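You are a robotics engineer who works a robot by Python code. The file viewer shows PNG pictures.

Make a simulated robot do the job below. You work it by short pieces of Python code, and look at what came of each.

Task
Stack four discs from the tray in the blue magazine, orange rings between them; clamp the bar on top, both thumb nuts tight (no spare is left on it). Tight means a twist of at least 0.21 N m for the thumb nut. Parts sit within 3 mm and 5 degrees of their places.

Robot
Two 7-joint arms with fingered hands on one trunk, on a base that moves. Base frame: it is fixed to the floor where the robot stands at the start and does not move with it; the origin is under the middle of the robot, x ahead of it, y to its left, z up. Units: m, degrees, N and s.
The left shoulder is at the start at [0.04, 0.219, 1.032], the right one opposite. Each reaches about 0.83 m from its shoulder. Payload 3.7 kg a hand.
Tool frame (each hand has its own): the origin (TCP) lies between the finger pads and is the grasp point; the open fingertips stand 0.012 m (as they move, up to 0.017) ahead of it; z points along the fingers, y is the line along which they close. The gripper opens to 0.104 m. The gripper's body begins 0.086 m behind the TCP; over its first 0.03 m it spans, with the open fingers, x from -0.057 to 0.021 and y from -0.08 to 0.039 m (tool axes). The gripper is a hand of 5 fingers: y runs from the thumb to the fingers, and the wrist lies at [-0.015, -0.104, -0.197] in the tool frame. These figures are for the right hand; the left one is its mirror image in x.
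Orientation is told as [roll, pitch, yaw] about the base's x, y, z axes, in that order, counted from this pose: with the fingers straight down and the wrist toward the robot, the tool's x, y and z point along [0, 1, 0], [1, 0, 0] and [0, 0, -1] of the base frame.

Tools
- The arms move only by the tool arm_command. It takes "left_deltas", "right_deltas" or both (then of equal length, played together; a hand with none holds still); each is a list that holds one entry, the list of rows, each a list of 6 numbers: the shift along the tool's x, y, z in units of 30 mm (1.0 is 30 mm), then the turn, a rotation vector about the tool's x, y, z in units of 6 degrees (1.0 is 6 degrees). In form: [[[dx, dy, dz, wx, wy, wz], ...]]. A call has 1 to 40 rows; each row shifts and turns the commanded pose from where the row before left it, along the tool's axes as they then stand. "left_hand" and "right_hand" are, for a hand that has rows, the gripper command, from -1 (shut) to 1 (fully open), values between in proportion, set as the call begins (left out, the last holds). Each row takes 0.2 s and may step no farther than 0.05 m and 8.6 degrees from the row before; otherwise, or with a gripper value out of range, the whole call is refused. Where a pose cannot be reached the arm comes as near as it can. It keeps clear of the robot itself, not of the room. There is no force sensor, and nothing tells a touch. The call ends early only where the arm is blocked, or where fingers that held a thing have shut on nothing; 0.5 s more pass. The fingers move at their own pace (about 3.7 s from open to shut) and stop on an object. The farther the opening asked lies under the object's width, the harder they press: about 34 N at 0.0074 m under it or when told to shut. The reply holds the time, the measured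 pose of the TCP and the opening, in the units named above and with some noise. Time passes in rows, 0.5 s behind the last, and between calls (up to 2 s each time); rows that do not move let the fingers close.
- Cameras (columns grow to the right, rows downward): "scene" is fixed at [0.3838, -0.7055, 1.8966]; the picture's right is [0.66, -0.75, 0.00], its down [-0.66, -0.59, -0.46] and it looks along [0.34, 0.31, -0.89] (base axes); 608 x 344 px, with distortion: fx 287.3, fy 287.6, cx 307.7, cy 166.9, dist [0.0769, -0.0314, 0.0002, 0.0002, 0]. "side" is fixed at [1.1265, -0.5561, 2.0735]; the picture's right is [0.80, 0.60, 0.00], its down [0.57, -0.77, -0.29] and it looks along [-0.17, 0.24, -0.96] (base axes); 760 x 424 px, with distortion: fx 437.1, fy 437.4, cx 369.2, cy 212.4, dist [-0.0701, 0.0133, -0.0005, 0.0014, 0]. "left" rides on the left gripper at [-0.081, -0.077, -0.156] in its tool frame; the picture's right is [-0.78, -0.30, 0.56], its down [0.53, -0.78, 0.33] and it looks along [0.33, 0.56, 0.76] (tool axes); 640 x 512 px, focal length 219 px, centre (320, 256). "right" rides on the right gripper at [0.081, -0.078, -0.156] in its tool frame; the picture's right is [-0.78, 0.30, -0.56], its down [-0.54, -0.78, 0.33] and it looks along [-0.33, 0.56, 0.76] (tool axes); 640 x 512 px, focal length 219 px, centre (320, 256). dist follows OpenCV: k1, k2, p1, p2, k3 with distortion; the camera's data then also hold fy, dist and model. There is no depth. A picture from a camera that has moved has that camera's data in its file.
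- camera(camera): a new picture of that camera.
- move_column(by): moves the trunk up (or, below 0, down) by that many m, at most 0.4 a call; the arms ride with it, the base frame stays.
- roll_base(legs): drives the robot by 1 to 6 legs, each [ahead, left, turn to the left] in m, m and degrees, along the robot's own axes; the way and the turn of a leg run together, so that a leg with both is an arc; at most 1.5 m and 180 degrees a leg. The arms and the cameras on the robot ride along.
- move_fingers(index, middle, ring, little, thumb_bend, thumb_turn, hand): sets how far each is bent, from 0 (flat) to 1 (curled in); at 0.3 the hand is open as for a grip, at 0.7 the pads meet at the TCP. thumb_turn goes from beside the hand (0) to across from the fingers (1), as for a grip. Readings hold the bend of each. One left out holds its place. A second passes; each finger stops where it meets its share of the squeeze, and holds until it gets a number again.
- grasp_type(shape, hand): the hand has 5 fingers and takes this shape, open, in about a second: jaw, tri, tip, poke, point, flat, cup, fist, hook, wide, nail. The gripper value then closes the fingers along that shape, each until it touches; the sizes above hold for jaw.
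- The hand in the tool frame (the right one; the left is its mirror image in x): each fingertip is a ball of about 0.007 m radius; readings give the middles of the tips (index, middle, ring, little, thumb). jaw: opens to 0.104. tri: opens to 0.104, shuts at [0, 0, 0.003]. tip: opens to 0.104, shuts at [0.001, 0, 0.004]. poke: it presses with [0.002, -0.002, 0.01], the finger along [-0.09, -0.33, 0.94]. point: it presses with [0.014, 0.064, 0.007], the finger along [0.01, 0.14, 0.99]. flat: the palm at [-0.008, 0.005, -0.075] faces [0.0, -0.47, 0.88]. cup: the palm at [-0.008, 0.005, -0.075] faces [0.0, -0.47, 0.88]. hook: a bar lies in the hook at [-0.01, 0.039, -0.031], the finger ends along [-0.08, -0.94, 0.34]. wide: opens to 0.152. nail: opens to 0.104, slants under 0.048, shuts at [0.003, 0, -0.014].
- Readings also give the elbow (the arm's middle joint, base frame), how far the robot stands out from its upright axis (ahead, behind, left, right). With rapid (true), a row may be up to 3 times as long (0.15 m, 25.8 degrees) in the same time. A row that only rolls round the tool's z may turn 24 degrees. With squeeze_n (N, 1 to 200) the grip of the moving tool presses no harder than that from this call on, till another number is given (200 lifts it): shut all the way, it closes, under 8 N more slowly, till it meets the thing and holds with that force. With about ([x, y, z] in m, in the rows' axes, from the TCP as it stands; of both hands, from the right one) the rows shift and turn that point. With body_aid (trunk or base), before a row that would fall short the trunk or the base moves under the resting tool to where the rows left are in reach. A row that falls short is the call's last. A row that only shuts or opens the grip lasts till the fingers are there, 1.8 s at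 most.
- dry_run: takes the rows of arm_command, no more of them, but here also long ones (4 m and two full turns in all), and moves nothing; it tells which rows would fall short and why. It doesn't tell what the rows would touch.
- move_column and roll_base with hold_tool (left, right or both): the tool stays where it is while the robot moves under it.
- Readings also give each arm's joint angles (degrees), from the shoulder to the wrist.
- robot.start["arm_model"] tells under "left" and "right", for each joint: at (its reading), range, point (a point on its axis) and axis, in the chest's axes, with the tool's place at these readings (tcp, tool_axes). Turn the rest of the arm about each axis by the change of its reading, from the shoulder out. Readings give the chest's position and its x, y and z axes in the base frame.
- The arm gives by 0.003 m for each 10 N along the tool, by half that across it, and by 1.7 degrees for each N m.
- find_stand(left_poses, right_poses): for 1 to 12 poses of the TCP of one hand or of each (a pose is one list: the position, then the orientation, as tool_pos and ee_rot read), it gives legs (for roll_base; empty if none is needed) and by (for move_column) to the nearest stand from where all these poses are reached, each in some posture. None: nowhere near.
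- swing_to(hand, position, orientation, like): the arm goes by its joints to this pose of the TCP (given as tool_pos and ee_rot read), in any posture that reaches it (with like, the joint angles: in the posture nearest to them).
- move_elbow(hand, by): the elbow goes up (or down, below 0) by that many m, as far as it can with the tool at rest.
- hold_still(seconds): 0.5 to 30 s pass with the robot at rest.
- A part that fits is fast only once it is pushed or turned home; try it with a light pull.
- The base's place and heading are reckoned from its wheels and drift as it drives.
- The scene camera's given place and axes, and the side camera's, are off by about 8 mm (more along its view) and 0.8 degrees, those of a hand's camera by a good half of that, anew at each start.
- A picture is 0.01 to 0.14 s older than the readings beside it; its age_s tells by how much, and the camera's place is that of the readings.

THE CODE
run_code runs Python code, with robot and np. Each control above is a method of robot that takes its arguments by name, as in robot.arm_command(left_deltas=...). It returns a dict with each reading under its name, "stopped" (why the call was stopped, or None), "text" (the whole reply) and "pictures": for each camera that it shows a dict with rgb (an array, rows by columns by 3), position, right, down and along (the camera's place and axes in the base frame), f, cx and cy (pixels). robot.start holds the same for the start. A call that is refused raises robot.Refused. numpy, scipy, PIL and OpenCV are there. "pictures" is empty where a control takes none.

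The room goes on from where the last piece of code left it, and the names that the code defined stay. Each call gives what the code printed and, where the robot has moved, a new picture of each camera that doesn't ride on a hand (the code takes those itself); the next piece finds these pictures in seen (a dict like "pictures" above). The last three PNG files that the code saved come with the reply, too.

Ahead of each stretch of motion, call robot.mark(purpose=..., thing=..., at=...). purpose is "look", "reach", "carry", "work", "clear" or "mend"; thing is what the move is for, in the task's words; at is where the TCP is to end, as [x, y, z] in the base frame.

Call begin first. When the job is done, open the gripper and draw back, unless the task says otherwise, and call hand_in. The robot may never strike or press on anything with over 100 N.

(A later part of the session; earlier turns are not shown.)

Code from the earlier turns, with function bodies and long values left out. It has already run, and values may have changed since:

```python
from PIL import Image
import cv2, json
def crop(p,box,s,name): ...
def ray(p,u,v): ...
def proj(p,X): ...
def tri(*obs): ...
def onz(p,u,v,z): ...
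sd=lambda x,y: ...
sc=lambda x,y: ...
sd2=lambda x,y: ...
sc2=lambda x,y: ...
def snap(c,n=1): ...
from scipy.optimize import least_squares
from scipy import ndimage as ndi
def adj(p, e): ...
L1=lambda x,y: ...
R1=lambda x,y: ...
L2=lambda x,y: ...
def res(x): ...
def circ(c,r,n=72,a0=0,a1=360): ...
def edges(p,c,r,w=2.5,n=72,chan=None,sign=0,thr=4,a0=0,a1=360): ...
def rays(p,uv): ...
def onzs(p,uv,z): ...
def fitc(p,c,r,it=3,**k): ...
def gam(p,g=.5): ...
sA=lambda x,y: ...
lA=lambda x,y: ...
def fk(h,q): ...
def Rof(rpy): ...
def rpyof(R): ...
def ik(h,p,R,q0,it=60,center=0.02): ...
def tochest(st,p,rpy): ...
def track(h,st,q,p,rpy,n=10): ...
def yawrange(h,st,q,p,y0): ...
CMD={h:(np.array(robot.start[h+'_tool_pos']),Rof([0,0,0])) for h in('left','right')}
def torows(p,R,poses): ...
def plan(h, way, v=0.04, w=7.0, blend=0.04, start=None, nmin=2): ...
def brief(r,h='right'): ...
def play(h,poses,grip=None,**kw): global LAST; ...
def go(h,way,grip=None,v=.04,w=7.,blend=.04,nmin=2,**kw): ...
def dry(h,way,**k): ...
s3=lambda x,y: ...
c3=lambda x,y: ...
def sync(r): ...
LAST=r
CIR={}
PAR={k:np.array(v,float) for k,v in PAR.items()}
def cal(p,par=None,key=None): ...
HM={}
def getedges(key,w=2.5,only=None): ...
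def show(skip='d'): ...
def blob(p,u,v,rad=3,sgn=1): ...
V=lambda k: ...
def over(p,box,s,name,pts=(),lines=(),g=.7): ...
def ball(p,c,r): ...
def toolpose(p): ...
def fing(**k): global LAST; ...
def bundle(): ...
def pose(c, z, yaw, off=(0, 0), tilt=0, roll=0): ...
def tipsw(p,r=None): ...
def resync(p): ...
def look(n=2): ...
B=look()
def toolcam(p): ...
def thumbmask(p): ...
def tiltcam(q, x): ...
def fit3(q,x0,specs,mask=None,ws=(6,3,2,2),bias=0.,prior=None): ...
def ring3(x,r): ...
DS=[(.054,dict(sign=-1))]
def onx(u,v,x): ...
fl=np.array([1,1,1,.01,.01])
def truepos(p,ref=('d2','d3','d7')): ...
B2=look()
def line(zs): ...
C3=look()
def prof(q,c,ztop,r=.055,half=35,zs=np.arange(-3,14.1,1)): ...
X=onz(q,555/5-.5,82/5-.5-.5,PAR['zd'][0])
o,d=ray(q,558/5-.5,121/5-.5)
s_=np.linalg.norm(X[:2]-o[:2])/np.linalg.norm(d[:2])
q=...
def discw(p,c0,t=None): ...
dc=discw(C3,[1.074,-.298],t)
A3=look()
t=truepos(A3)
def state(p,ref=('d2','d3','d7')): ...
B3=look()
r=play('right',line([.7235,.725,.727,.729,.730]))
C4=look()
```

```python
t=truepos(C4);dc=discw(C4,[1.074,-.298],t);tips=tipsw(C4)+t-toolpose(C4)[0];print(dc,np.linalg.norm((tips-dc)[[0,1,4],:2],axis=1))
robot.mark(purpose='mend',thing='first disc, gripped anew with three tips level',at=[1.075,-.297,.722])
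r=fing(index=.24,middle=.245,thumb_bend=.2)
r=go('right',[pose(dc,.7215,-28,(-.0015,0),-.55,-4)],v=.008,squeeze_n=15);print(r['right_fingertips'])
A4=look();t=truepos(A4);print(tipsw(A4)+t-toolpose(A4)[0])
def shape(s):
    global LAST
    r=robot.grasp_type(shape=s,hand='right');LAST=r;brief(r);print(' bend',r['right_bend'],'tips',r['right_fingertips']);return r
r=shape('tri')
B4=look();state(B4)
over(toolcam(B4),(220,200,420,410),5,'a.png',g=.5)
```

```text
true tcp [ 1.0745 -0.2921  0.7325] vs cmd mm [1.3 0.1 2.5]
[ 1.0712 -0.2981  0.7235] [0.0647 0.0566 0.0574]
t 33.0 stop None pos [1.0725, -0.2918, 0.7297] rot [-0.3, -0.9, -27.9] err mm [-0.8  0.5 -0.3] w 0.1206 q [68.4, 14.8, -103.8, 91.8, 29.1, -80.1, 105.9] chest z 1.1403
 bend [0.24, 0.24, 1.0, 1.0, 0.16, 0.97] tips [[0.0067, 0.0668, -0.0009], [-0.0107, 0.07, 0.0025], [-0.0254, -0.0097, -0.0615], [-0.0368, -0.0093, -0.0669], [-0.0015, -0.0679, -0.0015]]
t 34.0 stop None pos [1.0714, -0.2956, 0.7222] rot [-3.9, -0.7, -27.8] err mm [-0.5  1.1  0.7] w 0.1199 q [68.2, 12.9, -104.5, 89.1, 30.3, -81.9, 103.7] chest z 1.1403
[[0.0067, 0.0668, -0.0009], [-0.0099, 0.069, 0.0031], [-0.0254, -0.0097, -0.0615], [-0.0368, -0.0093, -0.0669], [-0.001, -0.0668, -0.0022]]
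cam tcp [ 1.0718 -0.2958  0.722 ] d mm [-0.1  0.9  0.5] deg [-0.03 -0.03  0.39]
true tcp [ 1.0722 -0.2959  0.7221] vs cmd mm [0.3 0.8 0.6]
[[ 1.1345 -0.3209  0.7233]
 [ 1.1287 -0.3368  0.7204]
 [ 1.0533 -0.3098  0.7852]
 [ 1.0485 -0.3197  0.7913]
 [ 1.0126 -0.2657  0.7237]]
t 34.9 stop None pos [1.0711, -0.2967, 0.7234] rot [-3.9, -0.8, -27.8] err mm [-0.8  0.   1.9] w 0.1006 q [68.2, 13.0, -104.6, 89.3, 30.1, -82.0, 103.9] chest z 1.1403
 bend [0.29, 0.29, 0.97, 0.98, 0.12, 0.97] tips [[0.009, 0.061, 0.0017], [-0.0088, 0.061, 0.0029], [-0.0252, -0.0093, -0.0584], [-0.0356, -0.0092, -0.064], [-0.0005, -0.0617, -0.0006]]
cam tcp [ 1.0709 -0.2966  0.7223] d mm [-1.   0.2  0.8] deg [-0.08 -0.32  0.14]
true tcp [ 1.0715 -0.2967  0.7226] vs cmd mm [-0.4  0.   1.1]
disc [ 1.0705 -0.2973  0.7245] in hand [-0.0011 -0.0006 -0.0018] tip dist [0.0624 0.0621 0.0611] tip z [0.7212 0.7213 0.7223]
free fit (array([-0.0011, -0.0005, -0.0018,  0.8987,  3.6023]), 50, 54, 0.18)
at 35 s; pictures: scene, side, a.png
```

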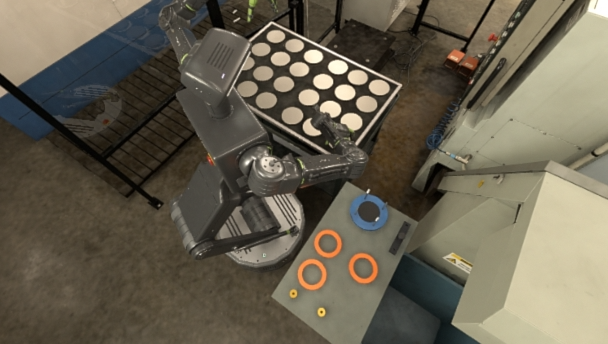

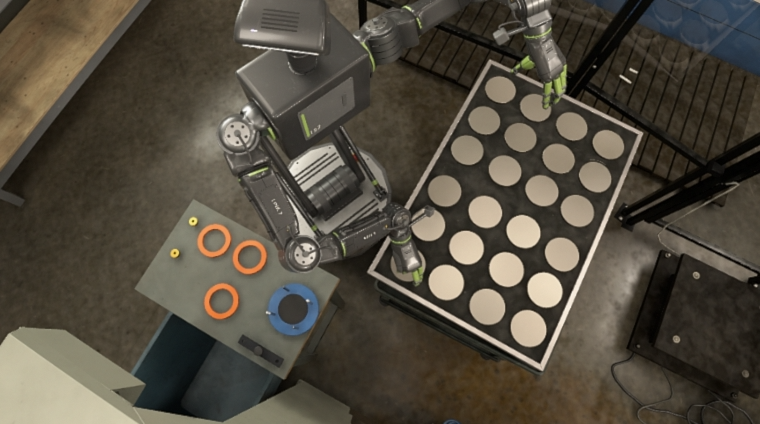

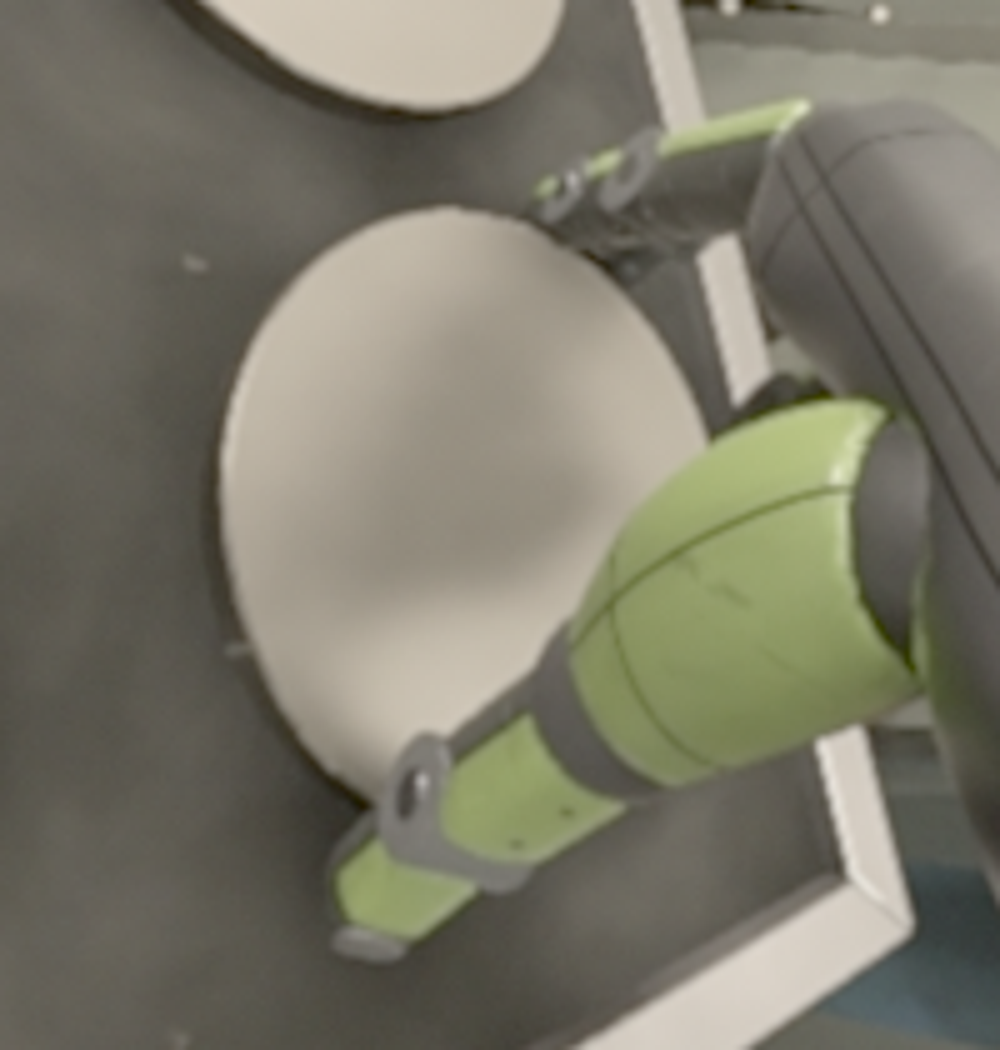

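```python
def at(*a,**k):
    x=pose(*a,**k);return (x[:3],Rof(x[3:]))
r=play('right',[at(dc,.7205,-28,(-.0015,0),-1.0,-4),at(dc,.720,-28,(-.0015,0),-1.2,-4)])
B5=look();state(B5)
r=play('right',[CMD['right']],grip=-1,squeeze_n=15);print(r['right_bend'],r['right_fingertips'])
B6=look();state(B6)
r=play('right',line([.7215,.723,.7242]));print(r['right_bend'],r['right_fingertips']);print(r['text'])
B7=look();state(B7)
Image.fromarray(np.hstack([cv2.resize(gam(p,.5)[200:410,250:390],None,fx=4,fy=4,interpolation=cv2.INTER_CUBIC) for p in(B5,B6,B7)])).save('a.png')
```

```text
t 35.8 stop None pos [1.0718, -0.2961, 0.7234] rot [-4.0, -1.5, -28.1] err mm [-0.1  0.6  3.4] w 0.1042 q [68.1, 12.7, -104.7, 89.1, 29.5, -82.5, 104.4] chest z 1.1411
cam tcp [ 1.0723 -0.2966  0.7228] d mm [0.4 0.1 2.8] deg [-0.18 -0.31 -0.05]
true tcp [ 1.0724 -0.2967  0.7224] vs cmd mm [0.5 0.  2.4]
disc [ 1.071  -0.2977  0.724 ] in hand [-0.0017 -0.0008 -0.0016] tip dist [0.0623 0.0622 0.0611] tip z [0.7205 0.7215 0.7196]
free fit (array([-0.002 ,  0.0001, -0.0001,  1.0296,  3.5956]), 54, 56, 0.12)
t 36.7 stop None pos [1.0712, -0.2949, 0.7241] rot [-3.9, -1.4, -28.0] err mm [-0.7  1.8  4.1] w 0.1022 q [68.1, 12.8, -104.6, 89.2, 29.7, -82.3, 104.3] chest z 1.1411
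[0.29, 0.3, 0.99, 1.0, 0.31, 0.97] [[0.0085, 0.0591, 0.0025], [-0.0095, 0.0592, 0.0035], [-0.0258, -0.007, -0.061], [-0.0362, -0.0082, -0.0663], [-0.0014, -0.0603, 0.0018]]
cam tcp [ 1.072  -0.2956  0.7226] d mm [0.1 1.2 2.6] deg [ 0.02 -0.16 -0.06]
true tcp [ 1.0722 -0.2958  0.7232] vs cmd mm [0.3 1.  3.2]
disc [ 1.0709 -0.2977  0.7239] in hand [-0.0023 -0.0002 -0.0005] tip dist [0.0603 0.0599 0.06  ] tip z [0.7215 0.7218 0.7201]
free fit (array([-0.0025,  0.0003,  0.0002,  1.2178,  3.3341]), 48, 53, 0.15)
t 37.5 stop None pos [1.0708, -0.2953, 0.7246] rot [-3.9, -1.2, -27.9] err mm [-1.1  1.4  0.4] w 0.1021 q [68.2, 13.0, -104.6, 89.6, 29.7, -82.5, 104.2] chest z 1.1414
[0.29, 0.3, 1.0, 1.0, 0.31, 0.97] [[0.0085, 0.0591, 0.0025], [-0.0095, 0.0592, 0.0035], [-0.0248, -0.0052, -0.0643], [-0.0369, -0.0056, -0.0699], [-0.0004, -0.0604, 0.0008]]
time: 37.5
left_tool_pos: [1.0779, 0.1623, 1.1409]
left_ee_rot: [0.0, 0.0, -14.8]
left_gripper_width: 0.1037
left_shape: jaw
left_bend: [0.3, 0.3, 0.3, 0.3, 0.3, 0.97]
left_fingertips: [[-0.0068, 0.0578, 0.0035], [0.0112, 0.0587, 0.0032], [0.0286, 0.0598, 0.0001], [0.0427, 0.0579, -0.0191], [-0.0003, -0.0594, 0.0012]]
left_joint angles: [113.2, 88.1, -72.6, 111.7, -88.8, 93.3, -156.8]
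left_elbow: [0.8003, 0.3481, 1.1602]
right_tool_pos: [1.0708, -0.2953, 0.7246]
right_ee_rot: [-3.9, -1.2, -27.9]
right_gripper_width: 0.1021
right_shape: tri
right_bend: [0.29, 0.3, 1.0, 1.0, 0.31, 0.97]
right_fingertips: [[0.0085, 0.0591, 0.0025], [-0.0095, 0.0592, 0.0035], [-0.0248, -0.0052, -0.0643], [-0.0369, -0.0056, -0.0699], [-0.0004, -0.0604, 0.0008]]
right_joint angles: [68.2, 13.0, -104.6, 89.6, 29.7, -82.5, 104.2]
right_elbow: [0.8559, -0.4968, 1.0199]
right joints allow a turn about the tool's z of: [90.0, -70.0]
trunk travel left (down, up): [-0.379, 0.092]
robot x, y, heading: [0.6041, -0.1509, -14.6]
stands out: [0.562, 0.357, 0.6, 0.335]
chest position: [0.6067, -0.1505, 1.1414]
chest axes: [[0.9685, -0.2488, -0.0015], [0.2488, 0.9685, -0.002], [0.002, 0.0016, 1.0]]
cam tcp [ 1.0716 -0.296   0.7231] d mm [-0.3  0.8 -1.1] deg [ 0.   -0.1   0.05]
true tcp [ 1.0719 -0.2962  0.7238] vs cmd mm [-0.   0.6 -0.4]
disc [ 1.0706 -0.2973  0.7245] in hand [-0.0017 -0.0006 -0.0006] tip dist [0.0606 0.0604 0.0598] tip z [0.722  0.7222 0.7216]
free fit (array([-0.0017, -0.0005, -0.0006,  1.4549,  3.4091]), 46, 52, 0.19)
at 38 s; pictures: scene, side, a.png
```

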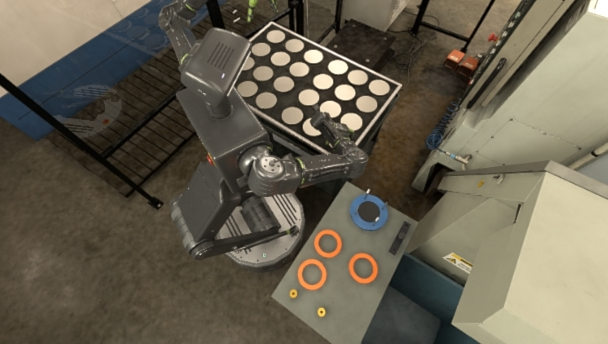

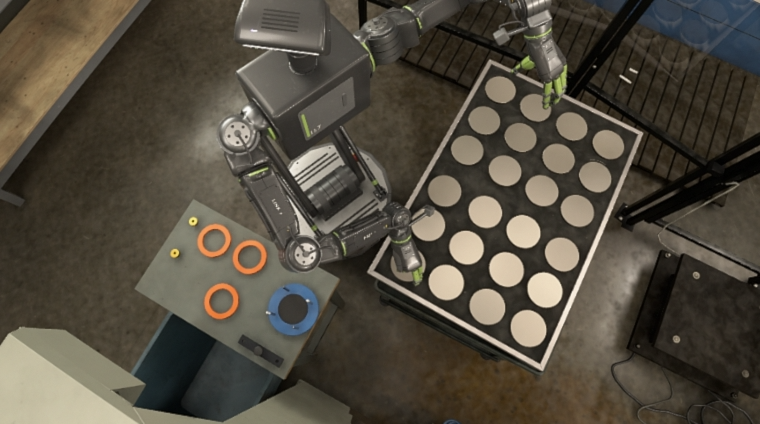

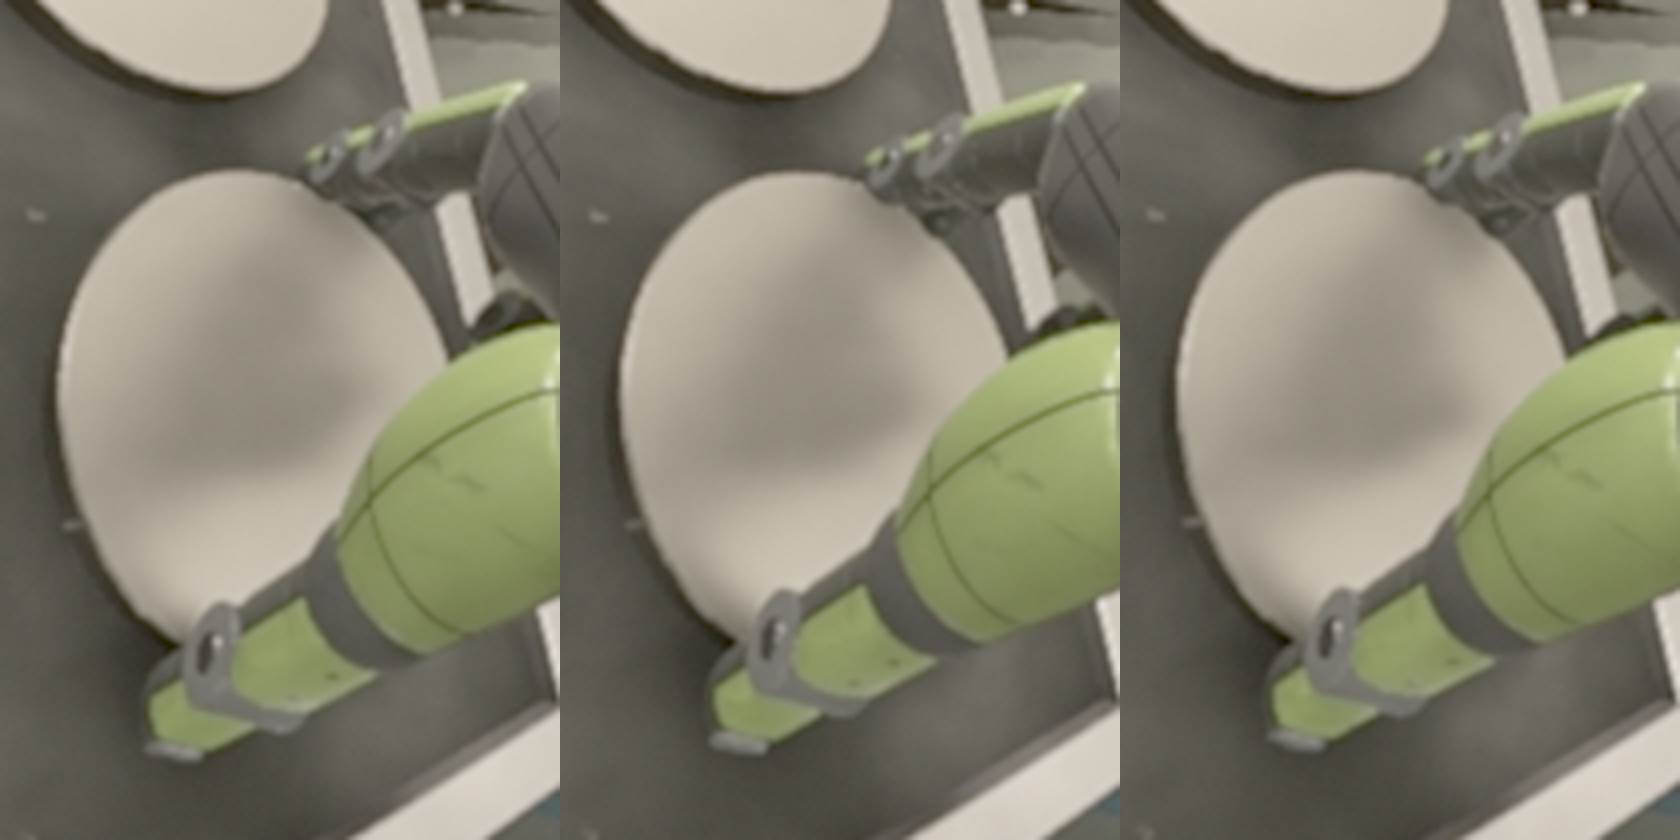

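```python
robot.mark(purpose='carry',thing='first disc to the magazine',at=[0.872,-0.621,0.745])
r=play('right',line([.7255,.7267]));print(r['right_bend'],r['right_fingertips'])
B8=look();state(B8)
r=play('right',line([.728,.7292]));print(r['right_bend'],r['right_fingertips'])
B9=look()
try:state(B9)
except Exception as e:print(e)
Image.fromarray(np.hstack([cv2.resize(gam(p,.5)[200:410,250:390],None,fx=4,fy=4,interpolation=cv2.INTER_CUBIC) for p in(B7,B8,B9)])).save('a.png')
```

```text
t 38.3 stop None pos [1.0696, -0.2959, 0.7252] rot [-4.1, -1.2, -28.0] err mm [-2.3  0.8 -1.5] w 0.1019 q [68.9, 12.8, -105.5, 89.8, 30.5, -82.3, 104.9] chest z 1.1421
[0.29, 0.3, 1.0, 1.0, 0.31, 0.97] [[0.0085, 0.0591, 0.0025], [-0.0095, 0.0592, 0.0035], [-0.025, -0.0038, -0.0653], [-0.0371, -0.0045, -0.071], [0.0001, -0.0592, 0.0021]]
cam tcp [ 1.0712 -0.2966  0.7254] d mm [-0.7  0.2 -1.3] deg [-0.05 -0.06  0.16]
true tcp [ 1.0713 -0.2968  0.7246] vs cmd mm [-0.6 -0.1 -2.1]
disc [ 1.0703 -0.2978  0.724 ] in hand [-0.0013 -0.0005  0.0006] tip dist [0.0604 0.0603 0.0587] tip z [0.7228 0.723  0.7211]
free fit (array([-0.0064,  0.0128,  0.0241, -8.5267,  2.4799]), 44, 56, 0.15)
t 39.1 stop None pos [1.0713, -0.2939, 0.7349] rot [-3.9, -1.4, -27.9] err mm [-0.6  2.8  5.7] w 0.0943 q [69.6, 13.0, -104.8, 90.6, 31.1, -83.0, 104.5] chest z 1.1424
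[0.37, 0.38, 1.0, 1.0, 0.33, 0.99] [[0.0082, 0.0461, 0.0057], [-0.009, 0.048, 0.0043], [-0.0256, -0.0044, -0.0648], [-0.0373, -0.0066, -0.0704], [-0.0009, -0.047, 0.0057]]
cam tcp [ 1.0717 -0.2932  0.7352] d mm [-0.2  3.5  6. ] deg [ 0.08 -0.1   0.03]
true tcp [ 1.0708 -0.2948  0.7343] vs cmd mm [-1.1  1.9  5.1]
disc [ 1.0405 -0.2581  0.7887] in hand [ 0.0145 -0.0429 -0.0565] tip dist [0.0909 0.0962 0.0197] tip z [0.7291 0.7317 0.7277]
free fit (array([ -0.011 ,   0.022 ,   0.0476, -23.9718,  -4.6672]), 33, 41, 0.2)
at 39 s; pictures: scene, side, a.png
```

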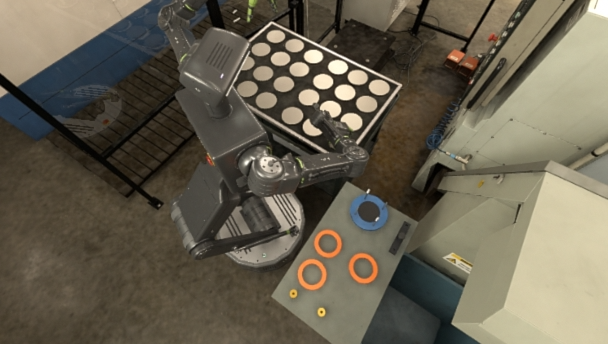

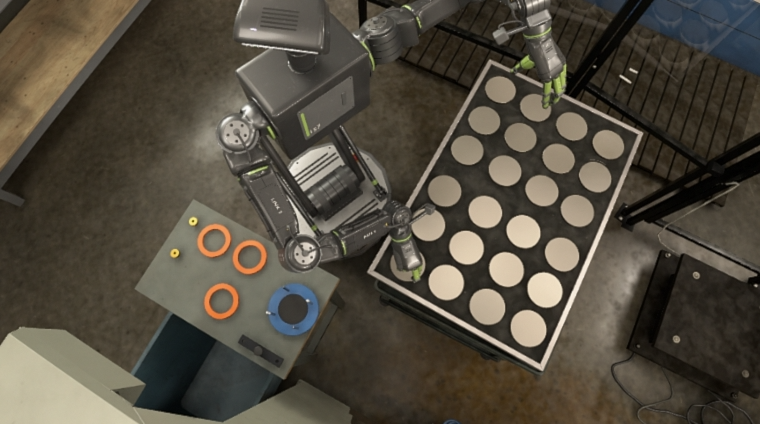

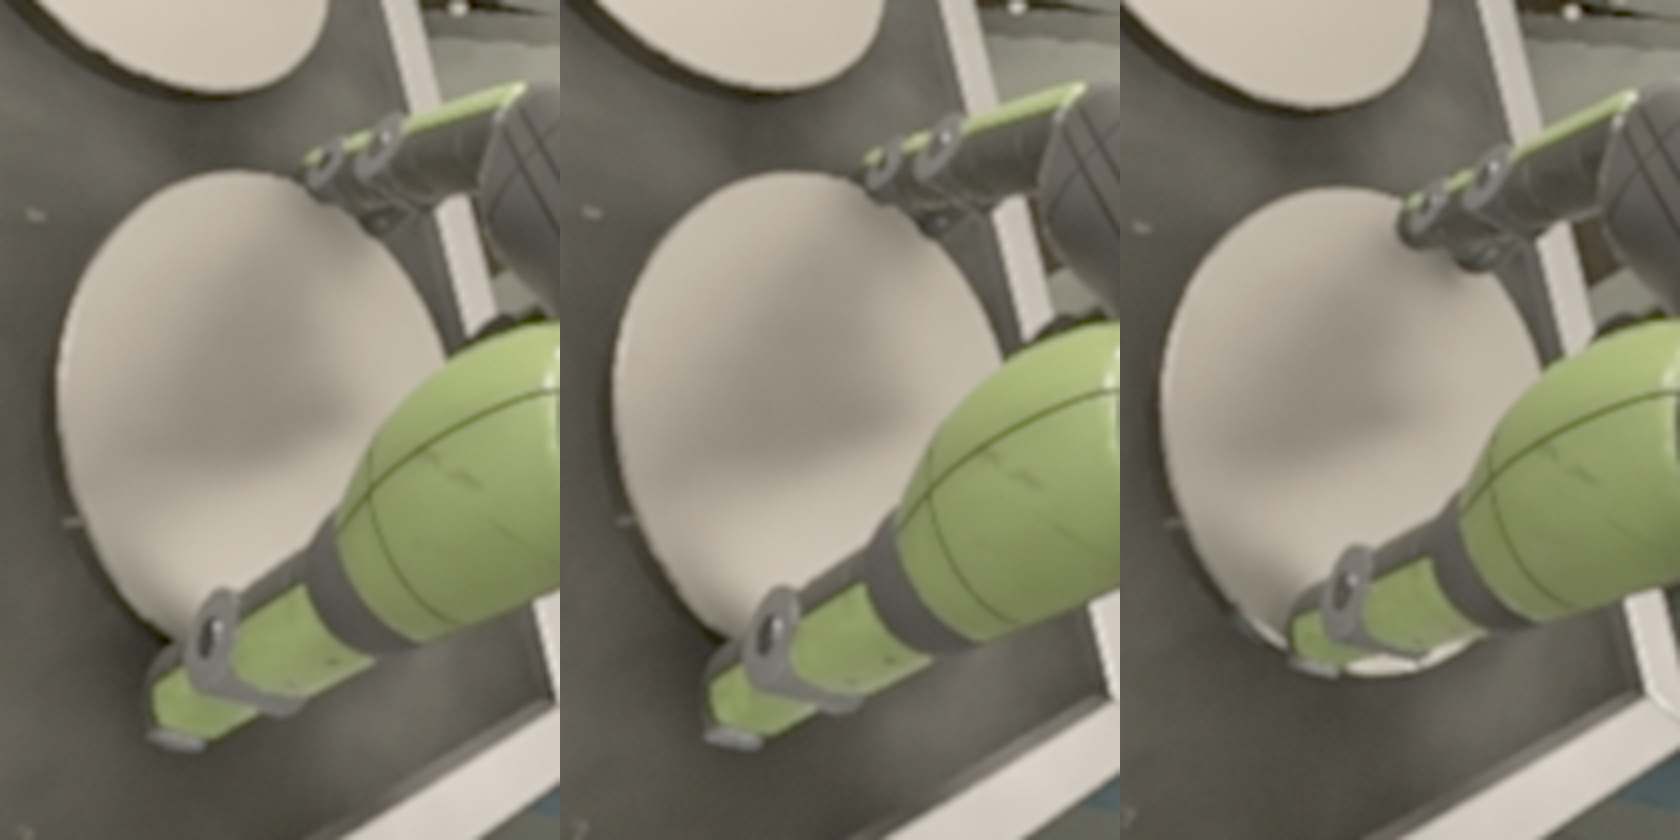

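```python
robot.mark(purpose='mend',thing='first disc, gripped anew with full squeeze',at=[1.070,-.296,.721])
r=fing(index=.245,middle=.255,thumb_bend=.26)
A5=look();t=truepos(A5);dc=discw(A5,[1.071,-.298],t);tp,tR=toolpose(A5);print(dc,tR.T@(dc-t),np.linalg.norm((tipsw(A5)+t-tp-dc)[[0,1,4],:2],axis=1))
over(toolcam(A5),(220,200,420,410),4,'a.png',g=.5)
```

```text
t 40.4 stop None pos [1.0698, -0.2954, 0.7297] rot [-4.1, -1.3, -28.0] err mm [-2.1  1.3  0.5] w 0.1034 q [69.3, 12.9, -105.2, 90.3, 30.8, -82.8, 104.7] chest z 1.1431
 bend [0.29, 0.25, 1.0, 1.0, 0.3, 0.98] tips [[0.0102, 0.0594, 0.0022], [-0.0091, 0.0672, 0.0027], [-0.0247, -0.0041, -0.0639], [-0.0355, -0.0065, -0.0705], [-0.0016, -0.058, 0.002]]
cam tcp [ 1.0688 -0.2955  0.7304] d mm [-3.1  1.3  1.2] deg [-0.09  0.01  0.1 ]
true tcp [ 1.0704 -0.2962  0.7295] vs cmd mm [-1.5  0.5  0.3]
[ 1.0705 -0.2982  0.7236] [-0.0013  0.0009  0.0059] [0.0596 0.0667 0.0589]
at 40 s; pictures: scene, side, a.png
```

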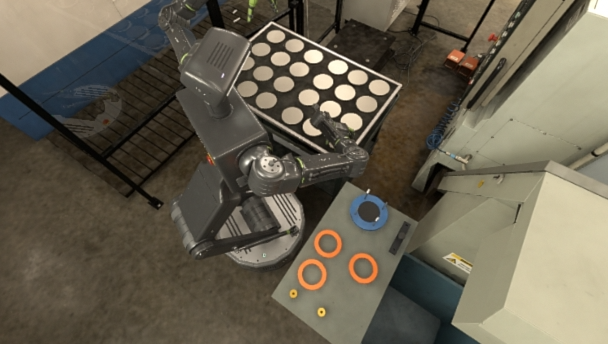

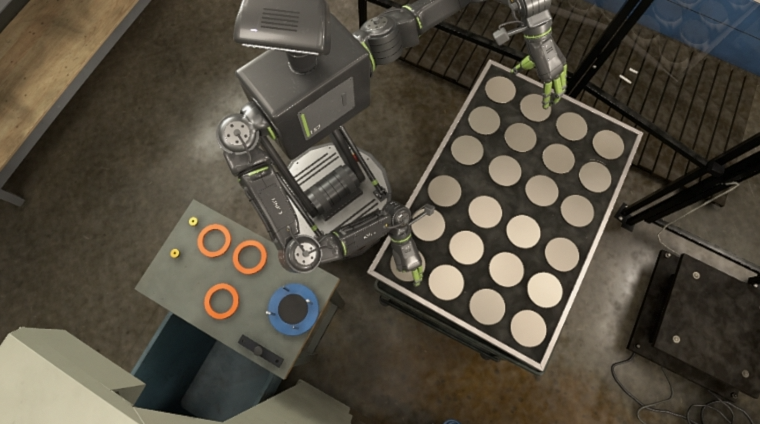

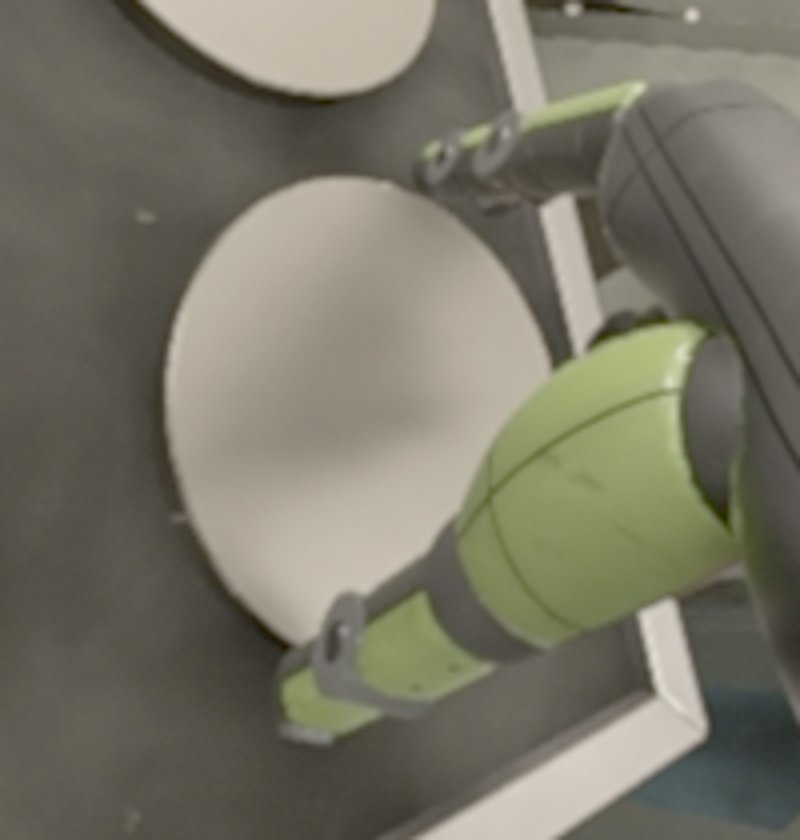

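```python
G=dict(off=(-.001,.002),tilt=-1.0,roll=-4.5)
r=play('right',[at(dc,z,-28,**G) for z in(.7292,.7292,.7285,.726,.7235,.7228)],squeeze_n=200);print(r['right_bend'],r['right_fingertips'])
A6=look();t=truepos(A6);dc=discw(A6,dc,t);tp,tR=toolpose(A6);tips=tipsw(A6)+t-tp;print(dc,tR.T@(dc-t),np.linalg.norm((tips-dc)[[0,1,4],:2],axis=1),tips[[0,1,4],2])
over(toolcam(A6),(220,200,420,410),4,'a.png',g=.5)
```

```text
t 42.1 stop None pos [1.0669, -0.2939, 0.7236] rot [-4.5, -1.1, -27.6] err mm [-2.3  2.5  0.8] w 0.1067 q [68.6, 12.5, -105.4, 89.7, 30.4, -82.8, 104.6] chest z 1.143
[0.24, 0.25, 1.0, 1.0, 0.34, 0.96] [[0.009, 0.0663, -0.0001], [-0.0091, 0.0672, 0.0027], [-0.0247, -0.0041, -0.0639], [-0.0355, -0.0065, -0.0705], [0.0041, -0.0564, 0.0031]]
cam tcp [ 1.0676 -0.2929  0.7245] d mm [-1.6  3.5  1.7] deg [ 0.07 -0.07  0.34]
true tcp [ 1.0678 -0.294   0.7236] vs cmd mm [-1.4  2.4  0.8]
[ 1.0708 -0.2984  0.7233] [-0.0025  0.0047  0.0005] [0.0627 0.0629 0.0614] [0.7242 0.7228 0.7192]
at 42 s; pictures: scene, side, a.png
```

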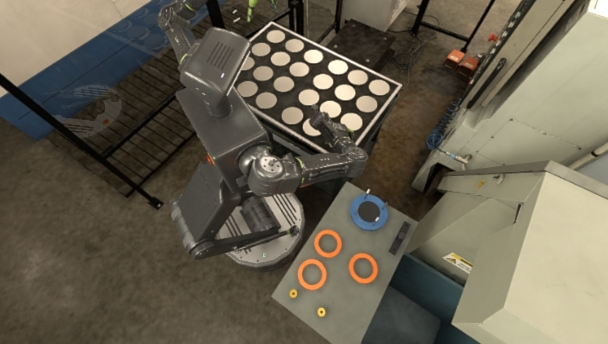

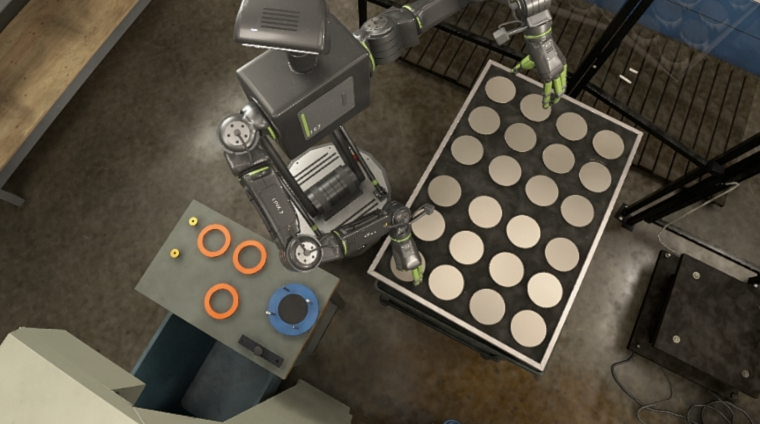

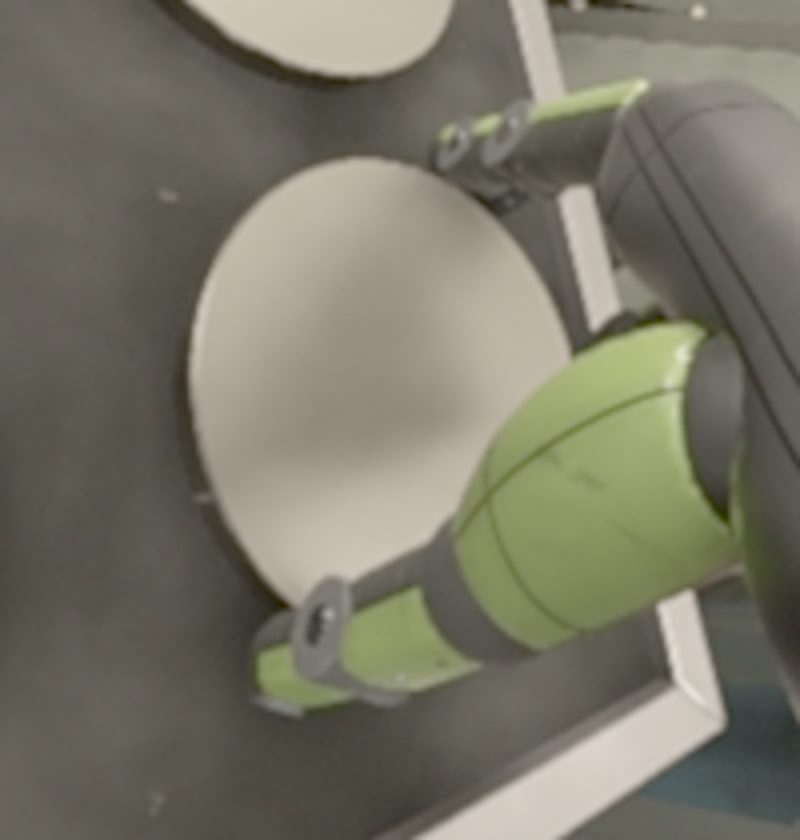

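```python
G=dict(off=(-.001,.0025),tilt=0,roll=-5)
r=play('right',[at(dc,z,-28,**G) for z in(.7215,.7205)]);print(r['right_bend'],r['right_fingertips'])
def state(p,ref=('d2','d3','d7')):
    t=truepos(p,ref);tp,tR=toolpose(p);tips=tipsw(p)+t-tp
    x=fit3(cal(p),np.r_[dc[:2]+(tp-t)[:2],max(PAR['zd'][0],min(tp[2],1)),0,0],DS,thumbmask(p),bias=.5,prior=fl)[0];d=x[:3]+t-tp
    print('disc',d,'in hand',tR.T@(d-t),'tip dist',np.linalg.norm((tips-d)[[0,1,4],:2],axis=1),'tip z',tips[[0,1,4],2])
E1=look();state(E1)
r=fing(index=.45,middle=.45,thumb_bend=.38)
E2=look();state(E2)
def strip(ps,name='a.png',box=(250,200,390,410),s=4,g=.5):Image.fromarray(np.hstack([cv2.resize(gam(p,g)[box[1]:box[3],box[0]:box[2]],None,fx=s,fy=s,interpolation=cv2.INTER_CUBIC) for p in ps])).save(name)
strip([A6,E1,E2])
```

```text
t 42.8 stop None pos [1.0692, -0.2947, 0.7238] rot [-4.9, -0.4, -27.9] err mm [0.1 1.7 3.3] w 0.1039 q [68.7, 12.2, -105.0, 88.7, 31.5, -82.4, 103.4] chest z 1.1431
[0.28, 0.25, 1.0, 1.0, 0.34, 0.96] [[0.0079, 0.061, 0.0021], [-0.0091, 0.0672, 0.0027], [-0.0247, -0.0041, -0.0639], [-0.0355, -0.0065, -0.0705], [0.0041, -0.0574, 0.0021]]
cam tcp [ 1.0696 -0.2937  0.7237] d mm [0.6 2.6 3.2] deg [ 0.06 -0.34  0.25]
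true tcp [ 1.0699 -0.2945  0.7233] vs cmd mm [0.9 1.8 2.8]
disc [ 1.0707 -0.2983  0.7232] in hand [-0.0029  0.0024  0.0003] tip dist [0.0596 0.0651 0.0602] tip z [0.7208 0.7217 0.7206]
t 43.7 stop None pos [1.0675, -0.2921, 0.7236] rot [-4.9, -0.4, -27.3] err mm [-1.6  4.3  3.1] w 0.1011 q [68.6, 12.2, -105.1, 89.0, 31.2, -82.4, 103.5] chest z 1.1425
 bend [0.26, 0.27, 1.0, 1.0, 0.4, 0.96] tips [[0.0055, 0.0634, 0.001], [-0.0121, 0.0639, 0.0038], [-0.0247, -0.0041, -0.0639], [-0.0355, -0.0065, -0.0705], [0.0035, -0.0536, 0.0026]]
cam tcp [ 1.0671 -0.2911  0.7234] d mm [-2.   5.2  2.9] deg [-0.14 -0.36  0.67]
true tcp [ 1.0681 -0.2923  0.7238] vs cmd mm [-0.9  4.   3.3]
disc [ 1.0712 -0.2984  0.7234] in hand [-0.0039  0.0055  0.0008] tip dist [0.0587 0.059  0.0595] tip z [0.7228 0.7215 0.7206]
at 44 s; pictures: scene, side, a.png
```

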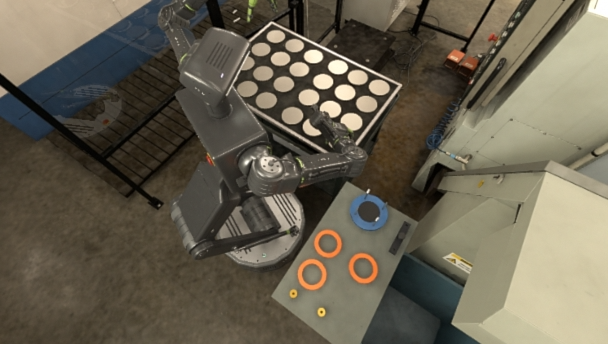

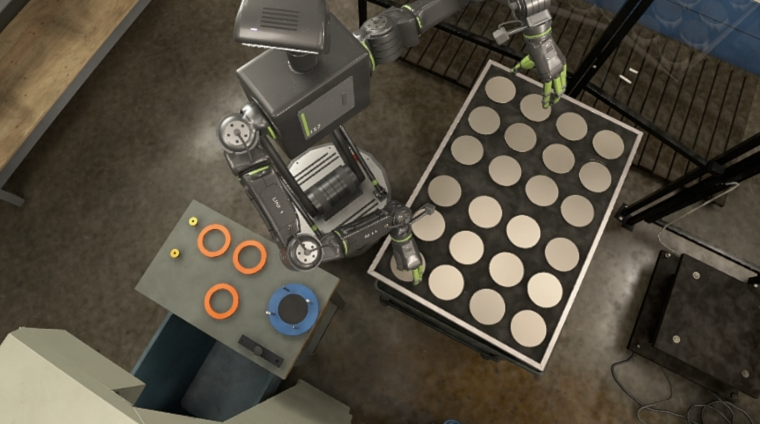

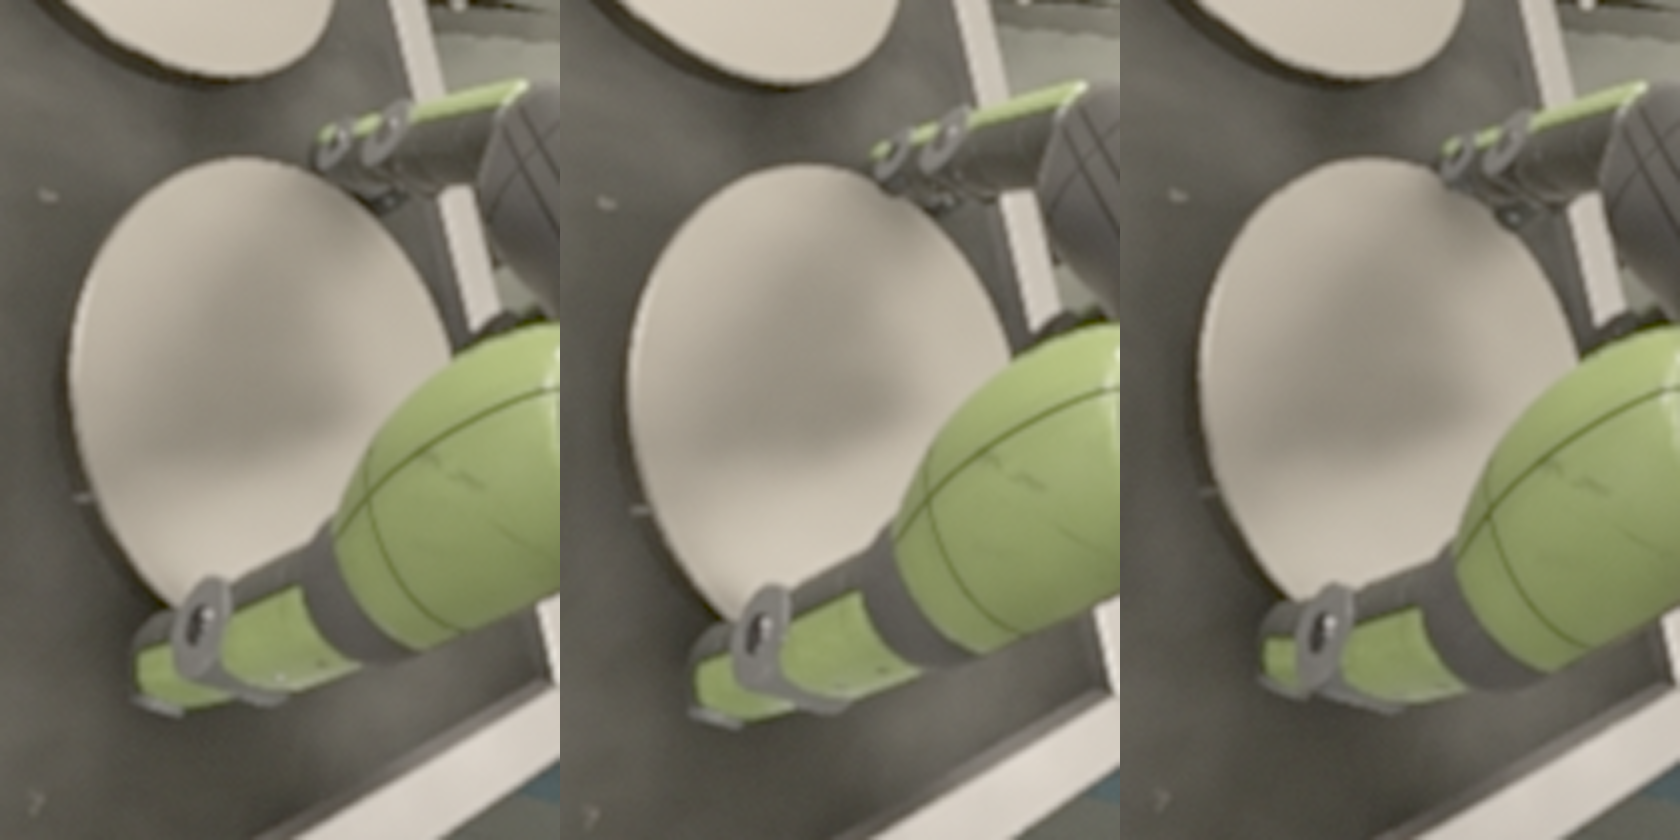

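```python
robot.mark(purpose='carry',thing='first disc to the magazine',at=[0.872,-0.621,0.745])
r=play('right',line([.7225,.7245,.7265]));print(r['right_bend'],r['right_fingertips'])
E3=look();state(E3)
r=play('right',line([.7285,.7305]));print(r['right_bend'],r['right_fingertips'])
E4=look();E4l=snap('left',2)
try:state(E4)
except Exception as e:print(e)
strip([E2,E3,E4])
```

```text
t 44.7 stop None pos [1.0673, -0.2952, 0.724] rot [-5.0, -0.1, -27.8] err mm [-1.8  1.2 -2.5] w 0.101 q [68.7, 12.5, -104.9, 89.3, 31.6, -82.9, 103.4] chest z 1.1419
[0.25, 0.27, 1.0, 1.0, 0.41, 0.96] [[0.0059, 0.0639, 0.0006], [-0.0129, 0.065, 0.0045], [-0.0247, -0.0041, -0.0639], [-0.0355, -0.0065, -0.0705], [0.004, -0.0513, 0.0024]]
cam tcp [ 1.0682 -0.2952  0.7247] d mm [-0.8  1.2 -1.8] deg [-0.05 -0.05  0.28]
true tcp [ 1.068  -0.2952  0.7245] vs cmd mm [-1.   1.2 -2. ]
disc [ 1.0723 -0.3024  0.7227] in hand [-0.0043  0.0071  0.0022] tip dist [0.0577 0.0586 0.059 ] tip z [0.7235 0.7212 0.7217]
t 45.6 stop None pos [1.0681, -0.2945, 0.7327] rot [-4.9, -0.5, -28.0] err mm [-1.   1.9  2.2] w 0.0856 q [69.3, 12.7, -104.4, 90.1, 31.8, -83.7, 103.4] chest z 1.1418
[0.31, 0.27, 1.0, 1.0, 0.48, 0.97] [[0.0062, 0.0564, 0.0049], [-0.014, 0.0629, 0.0038], [-0.0247, -0.0041, -0.0639], [-0.0355, -0.0065, -0.0705], [0.0025, -0.0443, 0.003]]
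cam tcp [ 1.0686 -0.2939  0.7324] d mm [-0.4  2.4  1.9] deg [-0.06 -0.42  0.05]
true tcp [ 1.0686 -0.2953  0.7319] vs cmd mm [-0.5  1.1  1.4]
disc [ 1.081  -0.313   0.7163] in hand [-0.0085  0.0191  0.0165] tip dist [0.0403 0.0439 0.0647] tip z [0.7269 0.7298 0.7284]
at 46 s; pictures: scene, side, a.png
```

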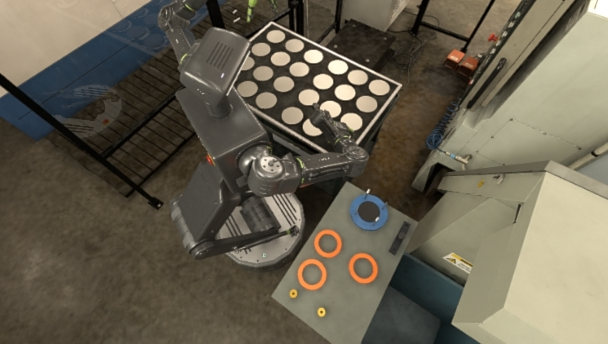

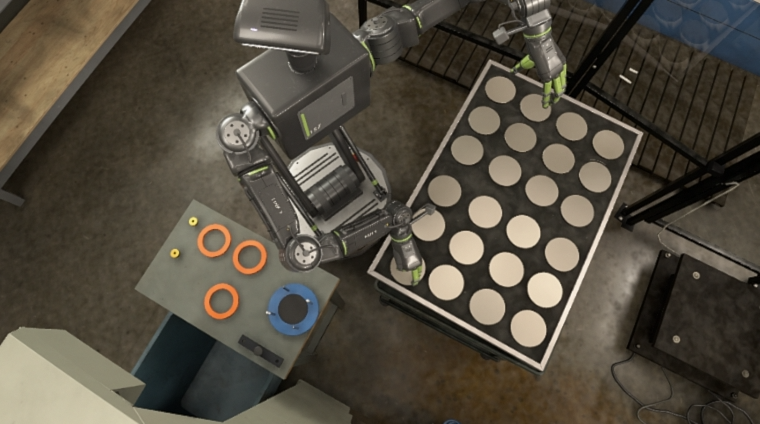

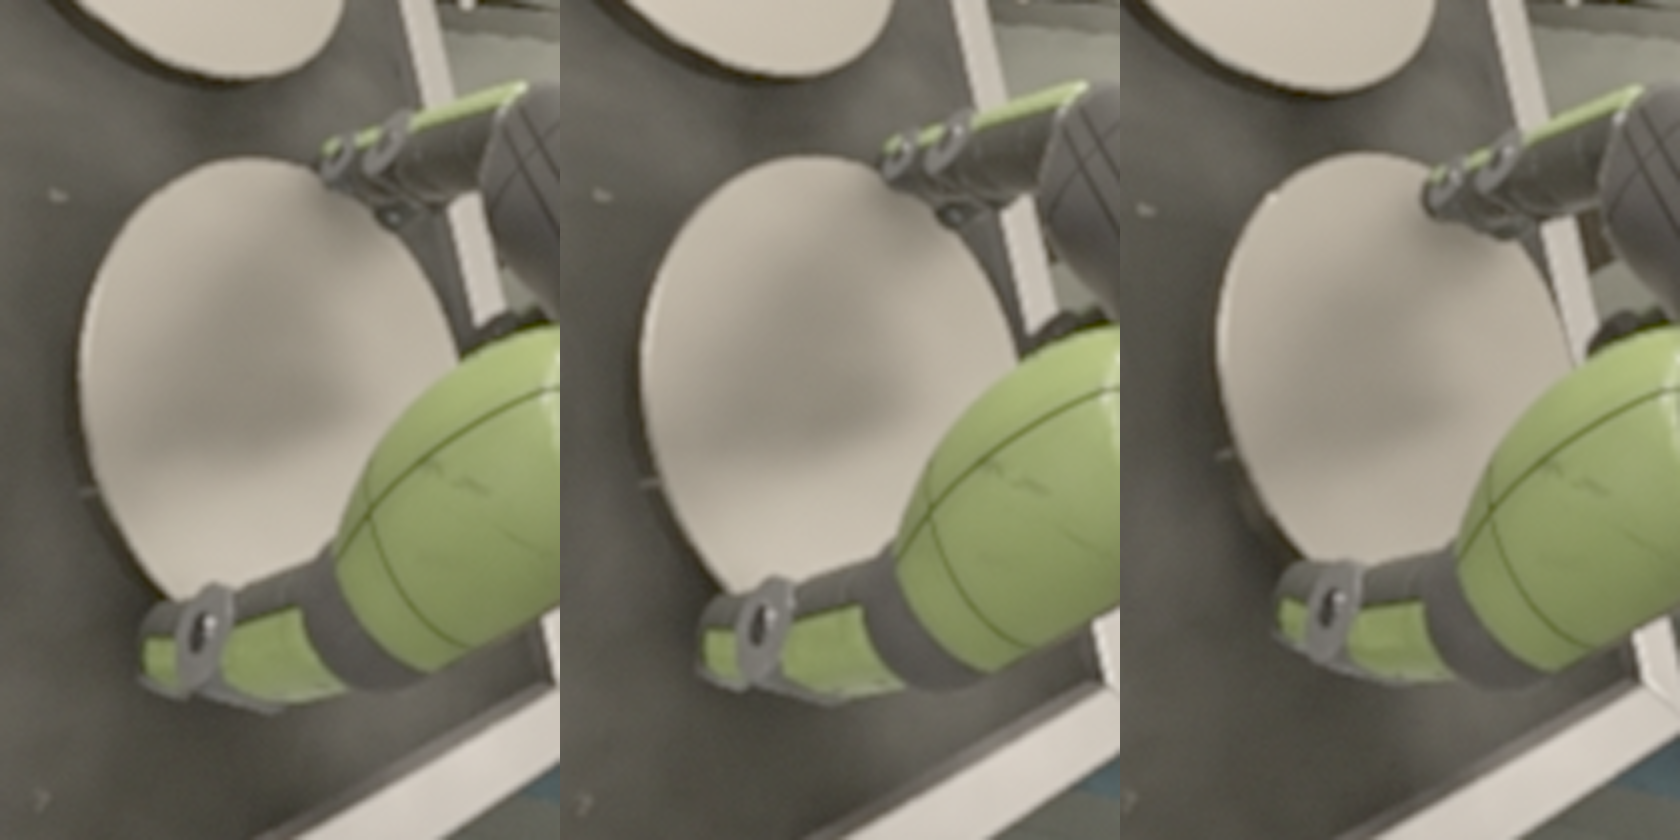

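```python
def fixcam(p,ref,mask=None):
    # refine a hand camera's pose on untouched circles
    q0=cal(p);q=q0;e=np.zeros(6)
    for w in(4,2):
        Es=[]
        for n in ref:
            cn,zn,rn,kw=CIR[n];c=np.r_[PAR[cn],PAR[zn]];rr=PAR[rn][0];k=dict(kw)
            if (c-q['position'])@q['along']<.08:continue
            if n[0]!='d':
                a=np.degrees(np.arctan2(*(c-q['position'])[1::-1]))+(180 if n[-1]=='i' else 0);k.update(a0=a-100,a1=a+100)
            ed=edges(q,c,rr,w=w,n=48,**k)
            if len(ed):ed=ed[(HM[p['name']] if mask is None else mask)[ed[:,1].round().astype(int),ed[:,0].round().astype(int)]==0]
            if len(ed)<6:continue
            f=lambda uv:np.linalg.norm(onzs(q,uv,c[2])[:,:2]-c[:2],axis=1)
            Es.append((ed,.1/np.hypot(f(ed+[.1,0])-f(ed),f(ed+[0,.1])-f(ed)),c,rr,PAR['b_'+p['name']][0]*(n[0]=='d')))
        def F(e):
            o=adj(q0,e);return np.concatenate([e/([.001]*3+[.0015]*3)]+[((np.linalg.norm(onzs(o,ed,c[2])[:,:2]-c[:2],axis=1)-rr)*g-b)/.3 for ed,g,c,rr,b in Es])
        e=least_squares(F,e,loss='cauchy',x_scale=.001).x;q=adj(q0,e)
    return q
def fitN(qs,x0,r=.054,ws=(6,3,2,2),kw=dict(sign=-1)):
    x=np.array(x0,float)
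    for w in ws:
        Es=[]
        for q,mask,b in qs:
            o=tiltcam(q,x);e=edges(o,[0,0,0],r,w=w,n=120,**kw)
            if mask is not None:e=e[mask[e[:,1].round().astype(int),e[:,0].round().astype(int)]==0]
            f=lambda uv:np.linalg.norm(onzs(o,uv,0)[:,:2],axis=1)
            Es.append((q,e,.1/np.hypot(f(e+[.1,0])-f(e),f(e+[0,.1])-f(e)),b))
        s=least_squares(lambda x:np.concatenate([(np.linalg.norm(onzs(tiltcam(q,x),e,0)[:,:2],axis=1)-r)*g-b for q,e,g,b in Es]),x,loss='cauchy',f_scale=.3*w/2,x_scale=[.001]*3+[1,1]);x=s.x
    return x,int((np.abs(s.fun)<.6).sum()),len(s.fun)
REF=['d%d'%i for i in range(2,25)]
qr=fixcam(E4,REF);ql=fixcam(E4l,REF)
x=fitN([(qr,thumbmask(E4),.5),(ql,None,.37)],[1.079,-.307,.725,0,0]);print(x)
over(qr,(220,200,420,410),5,'a.png',[],[ring3(x[0],.054)],g=.45);over(ql,(530,100,640,220),9,'b.png',[],[ring3(x[0],.054)],g=.45)
```

```text
(array([ 1.0773, -0.3075,  0.7265,  0.8199,  3.8587]), 101, 107)
at 46 s; pictures: a.png, b.png
```

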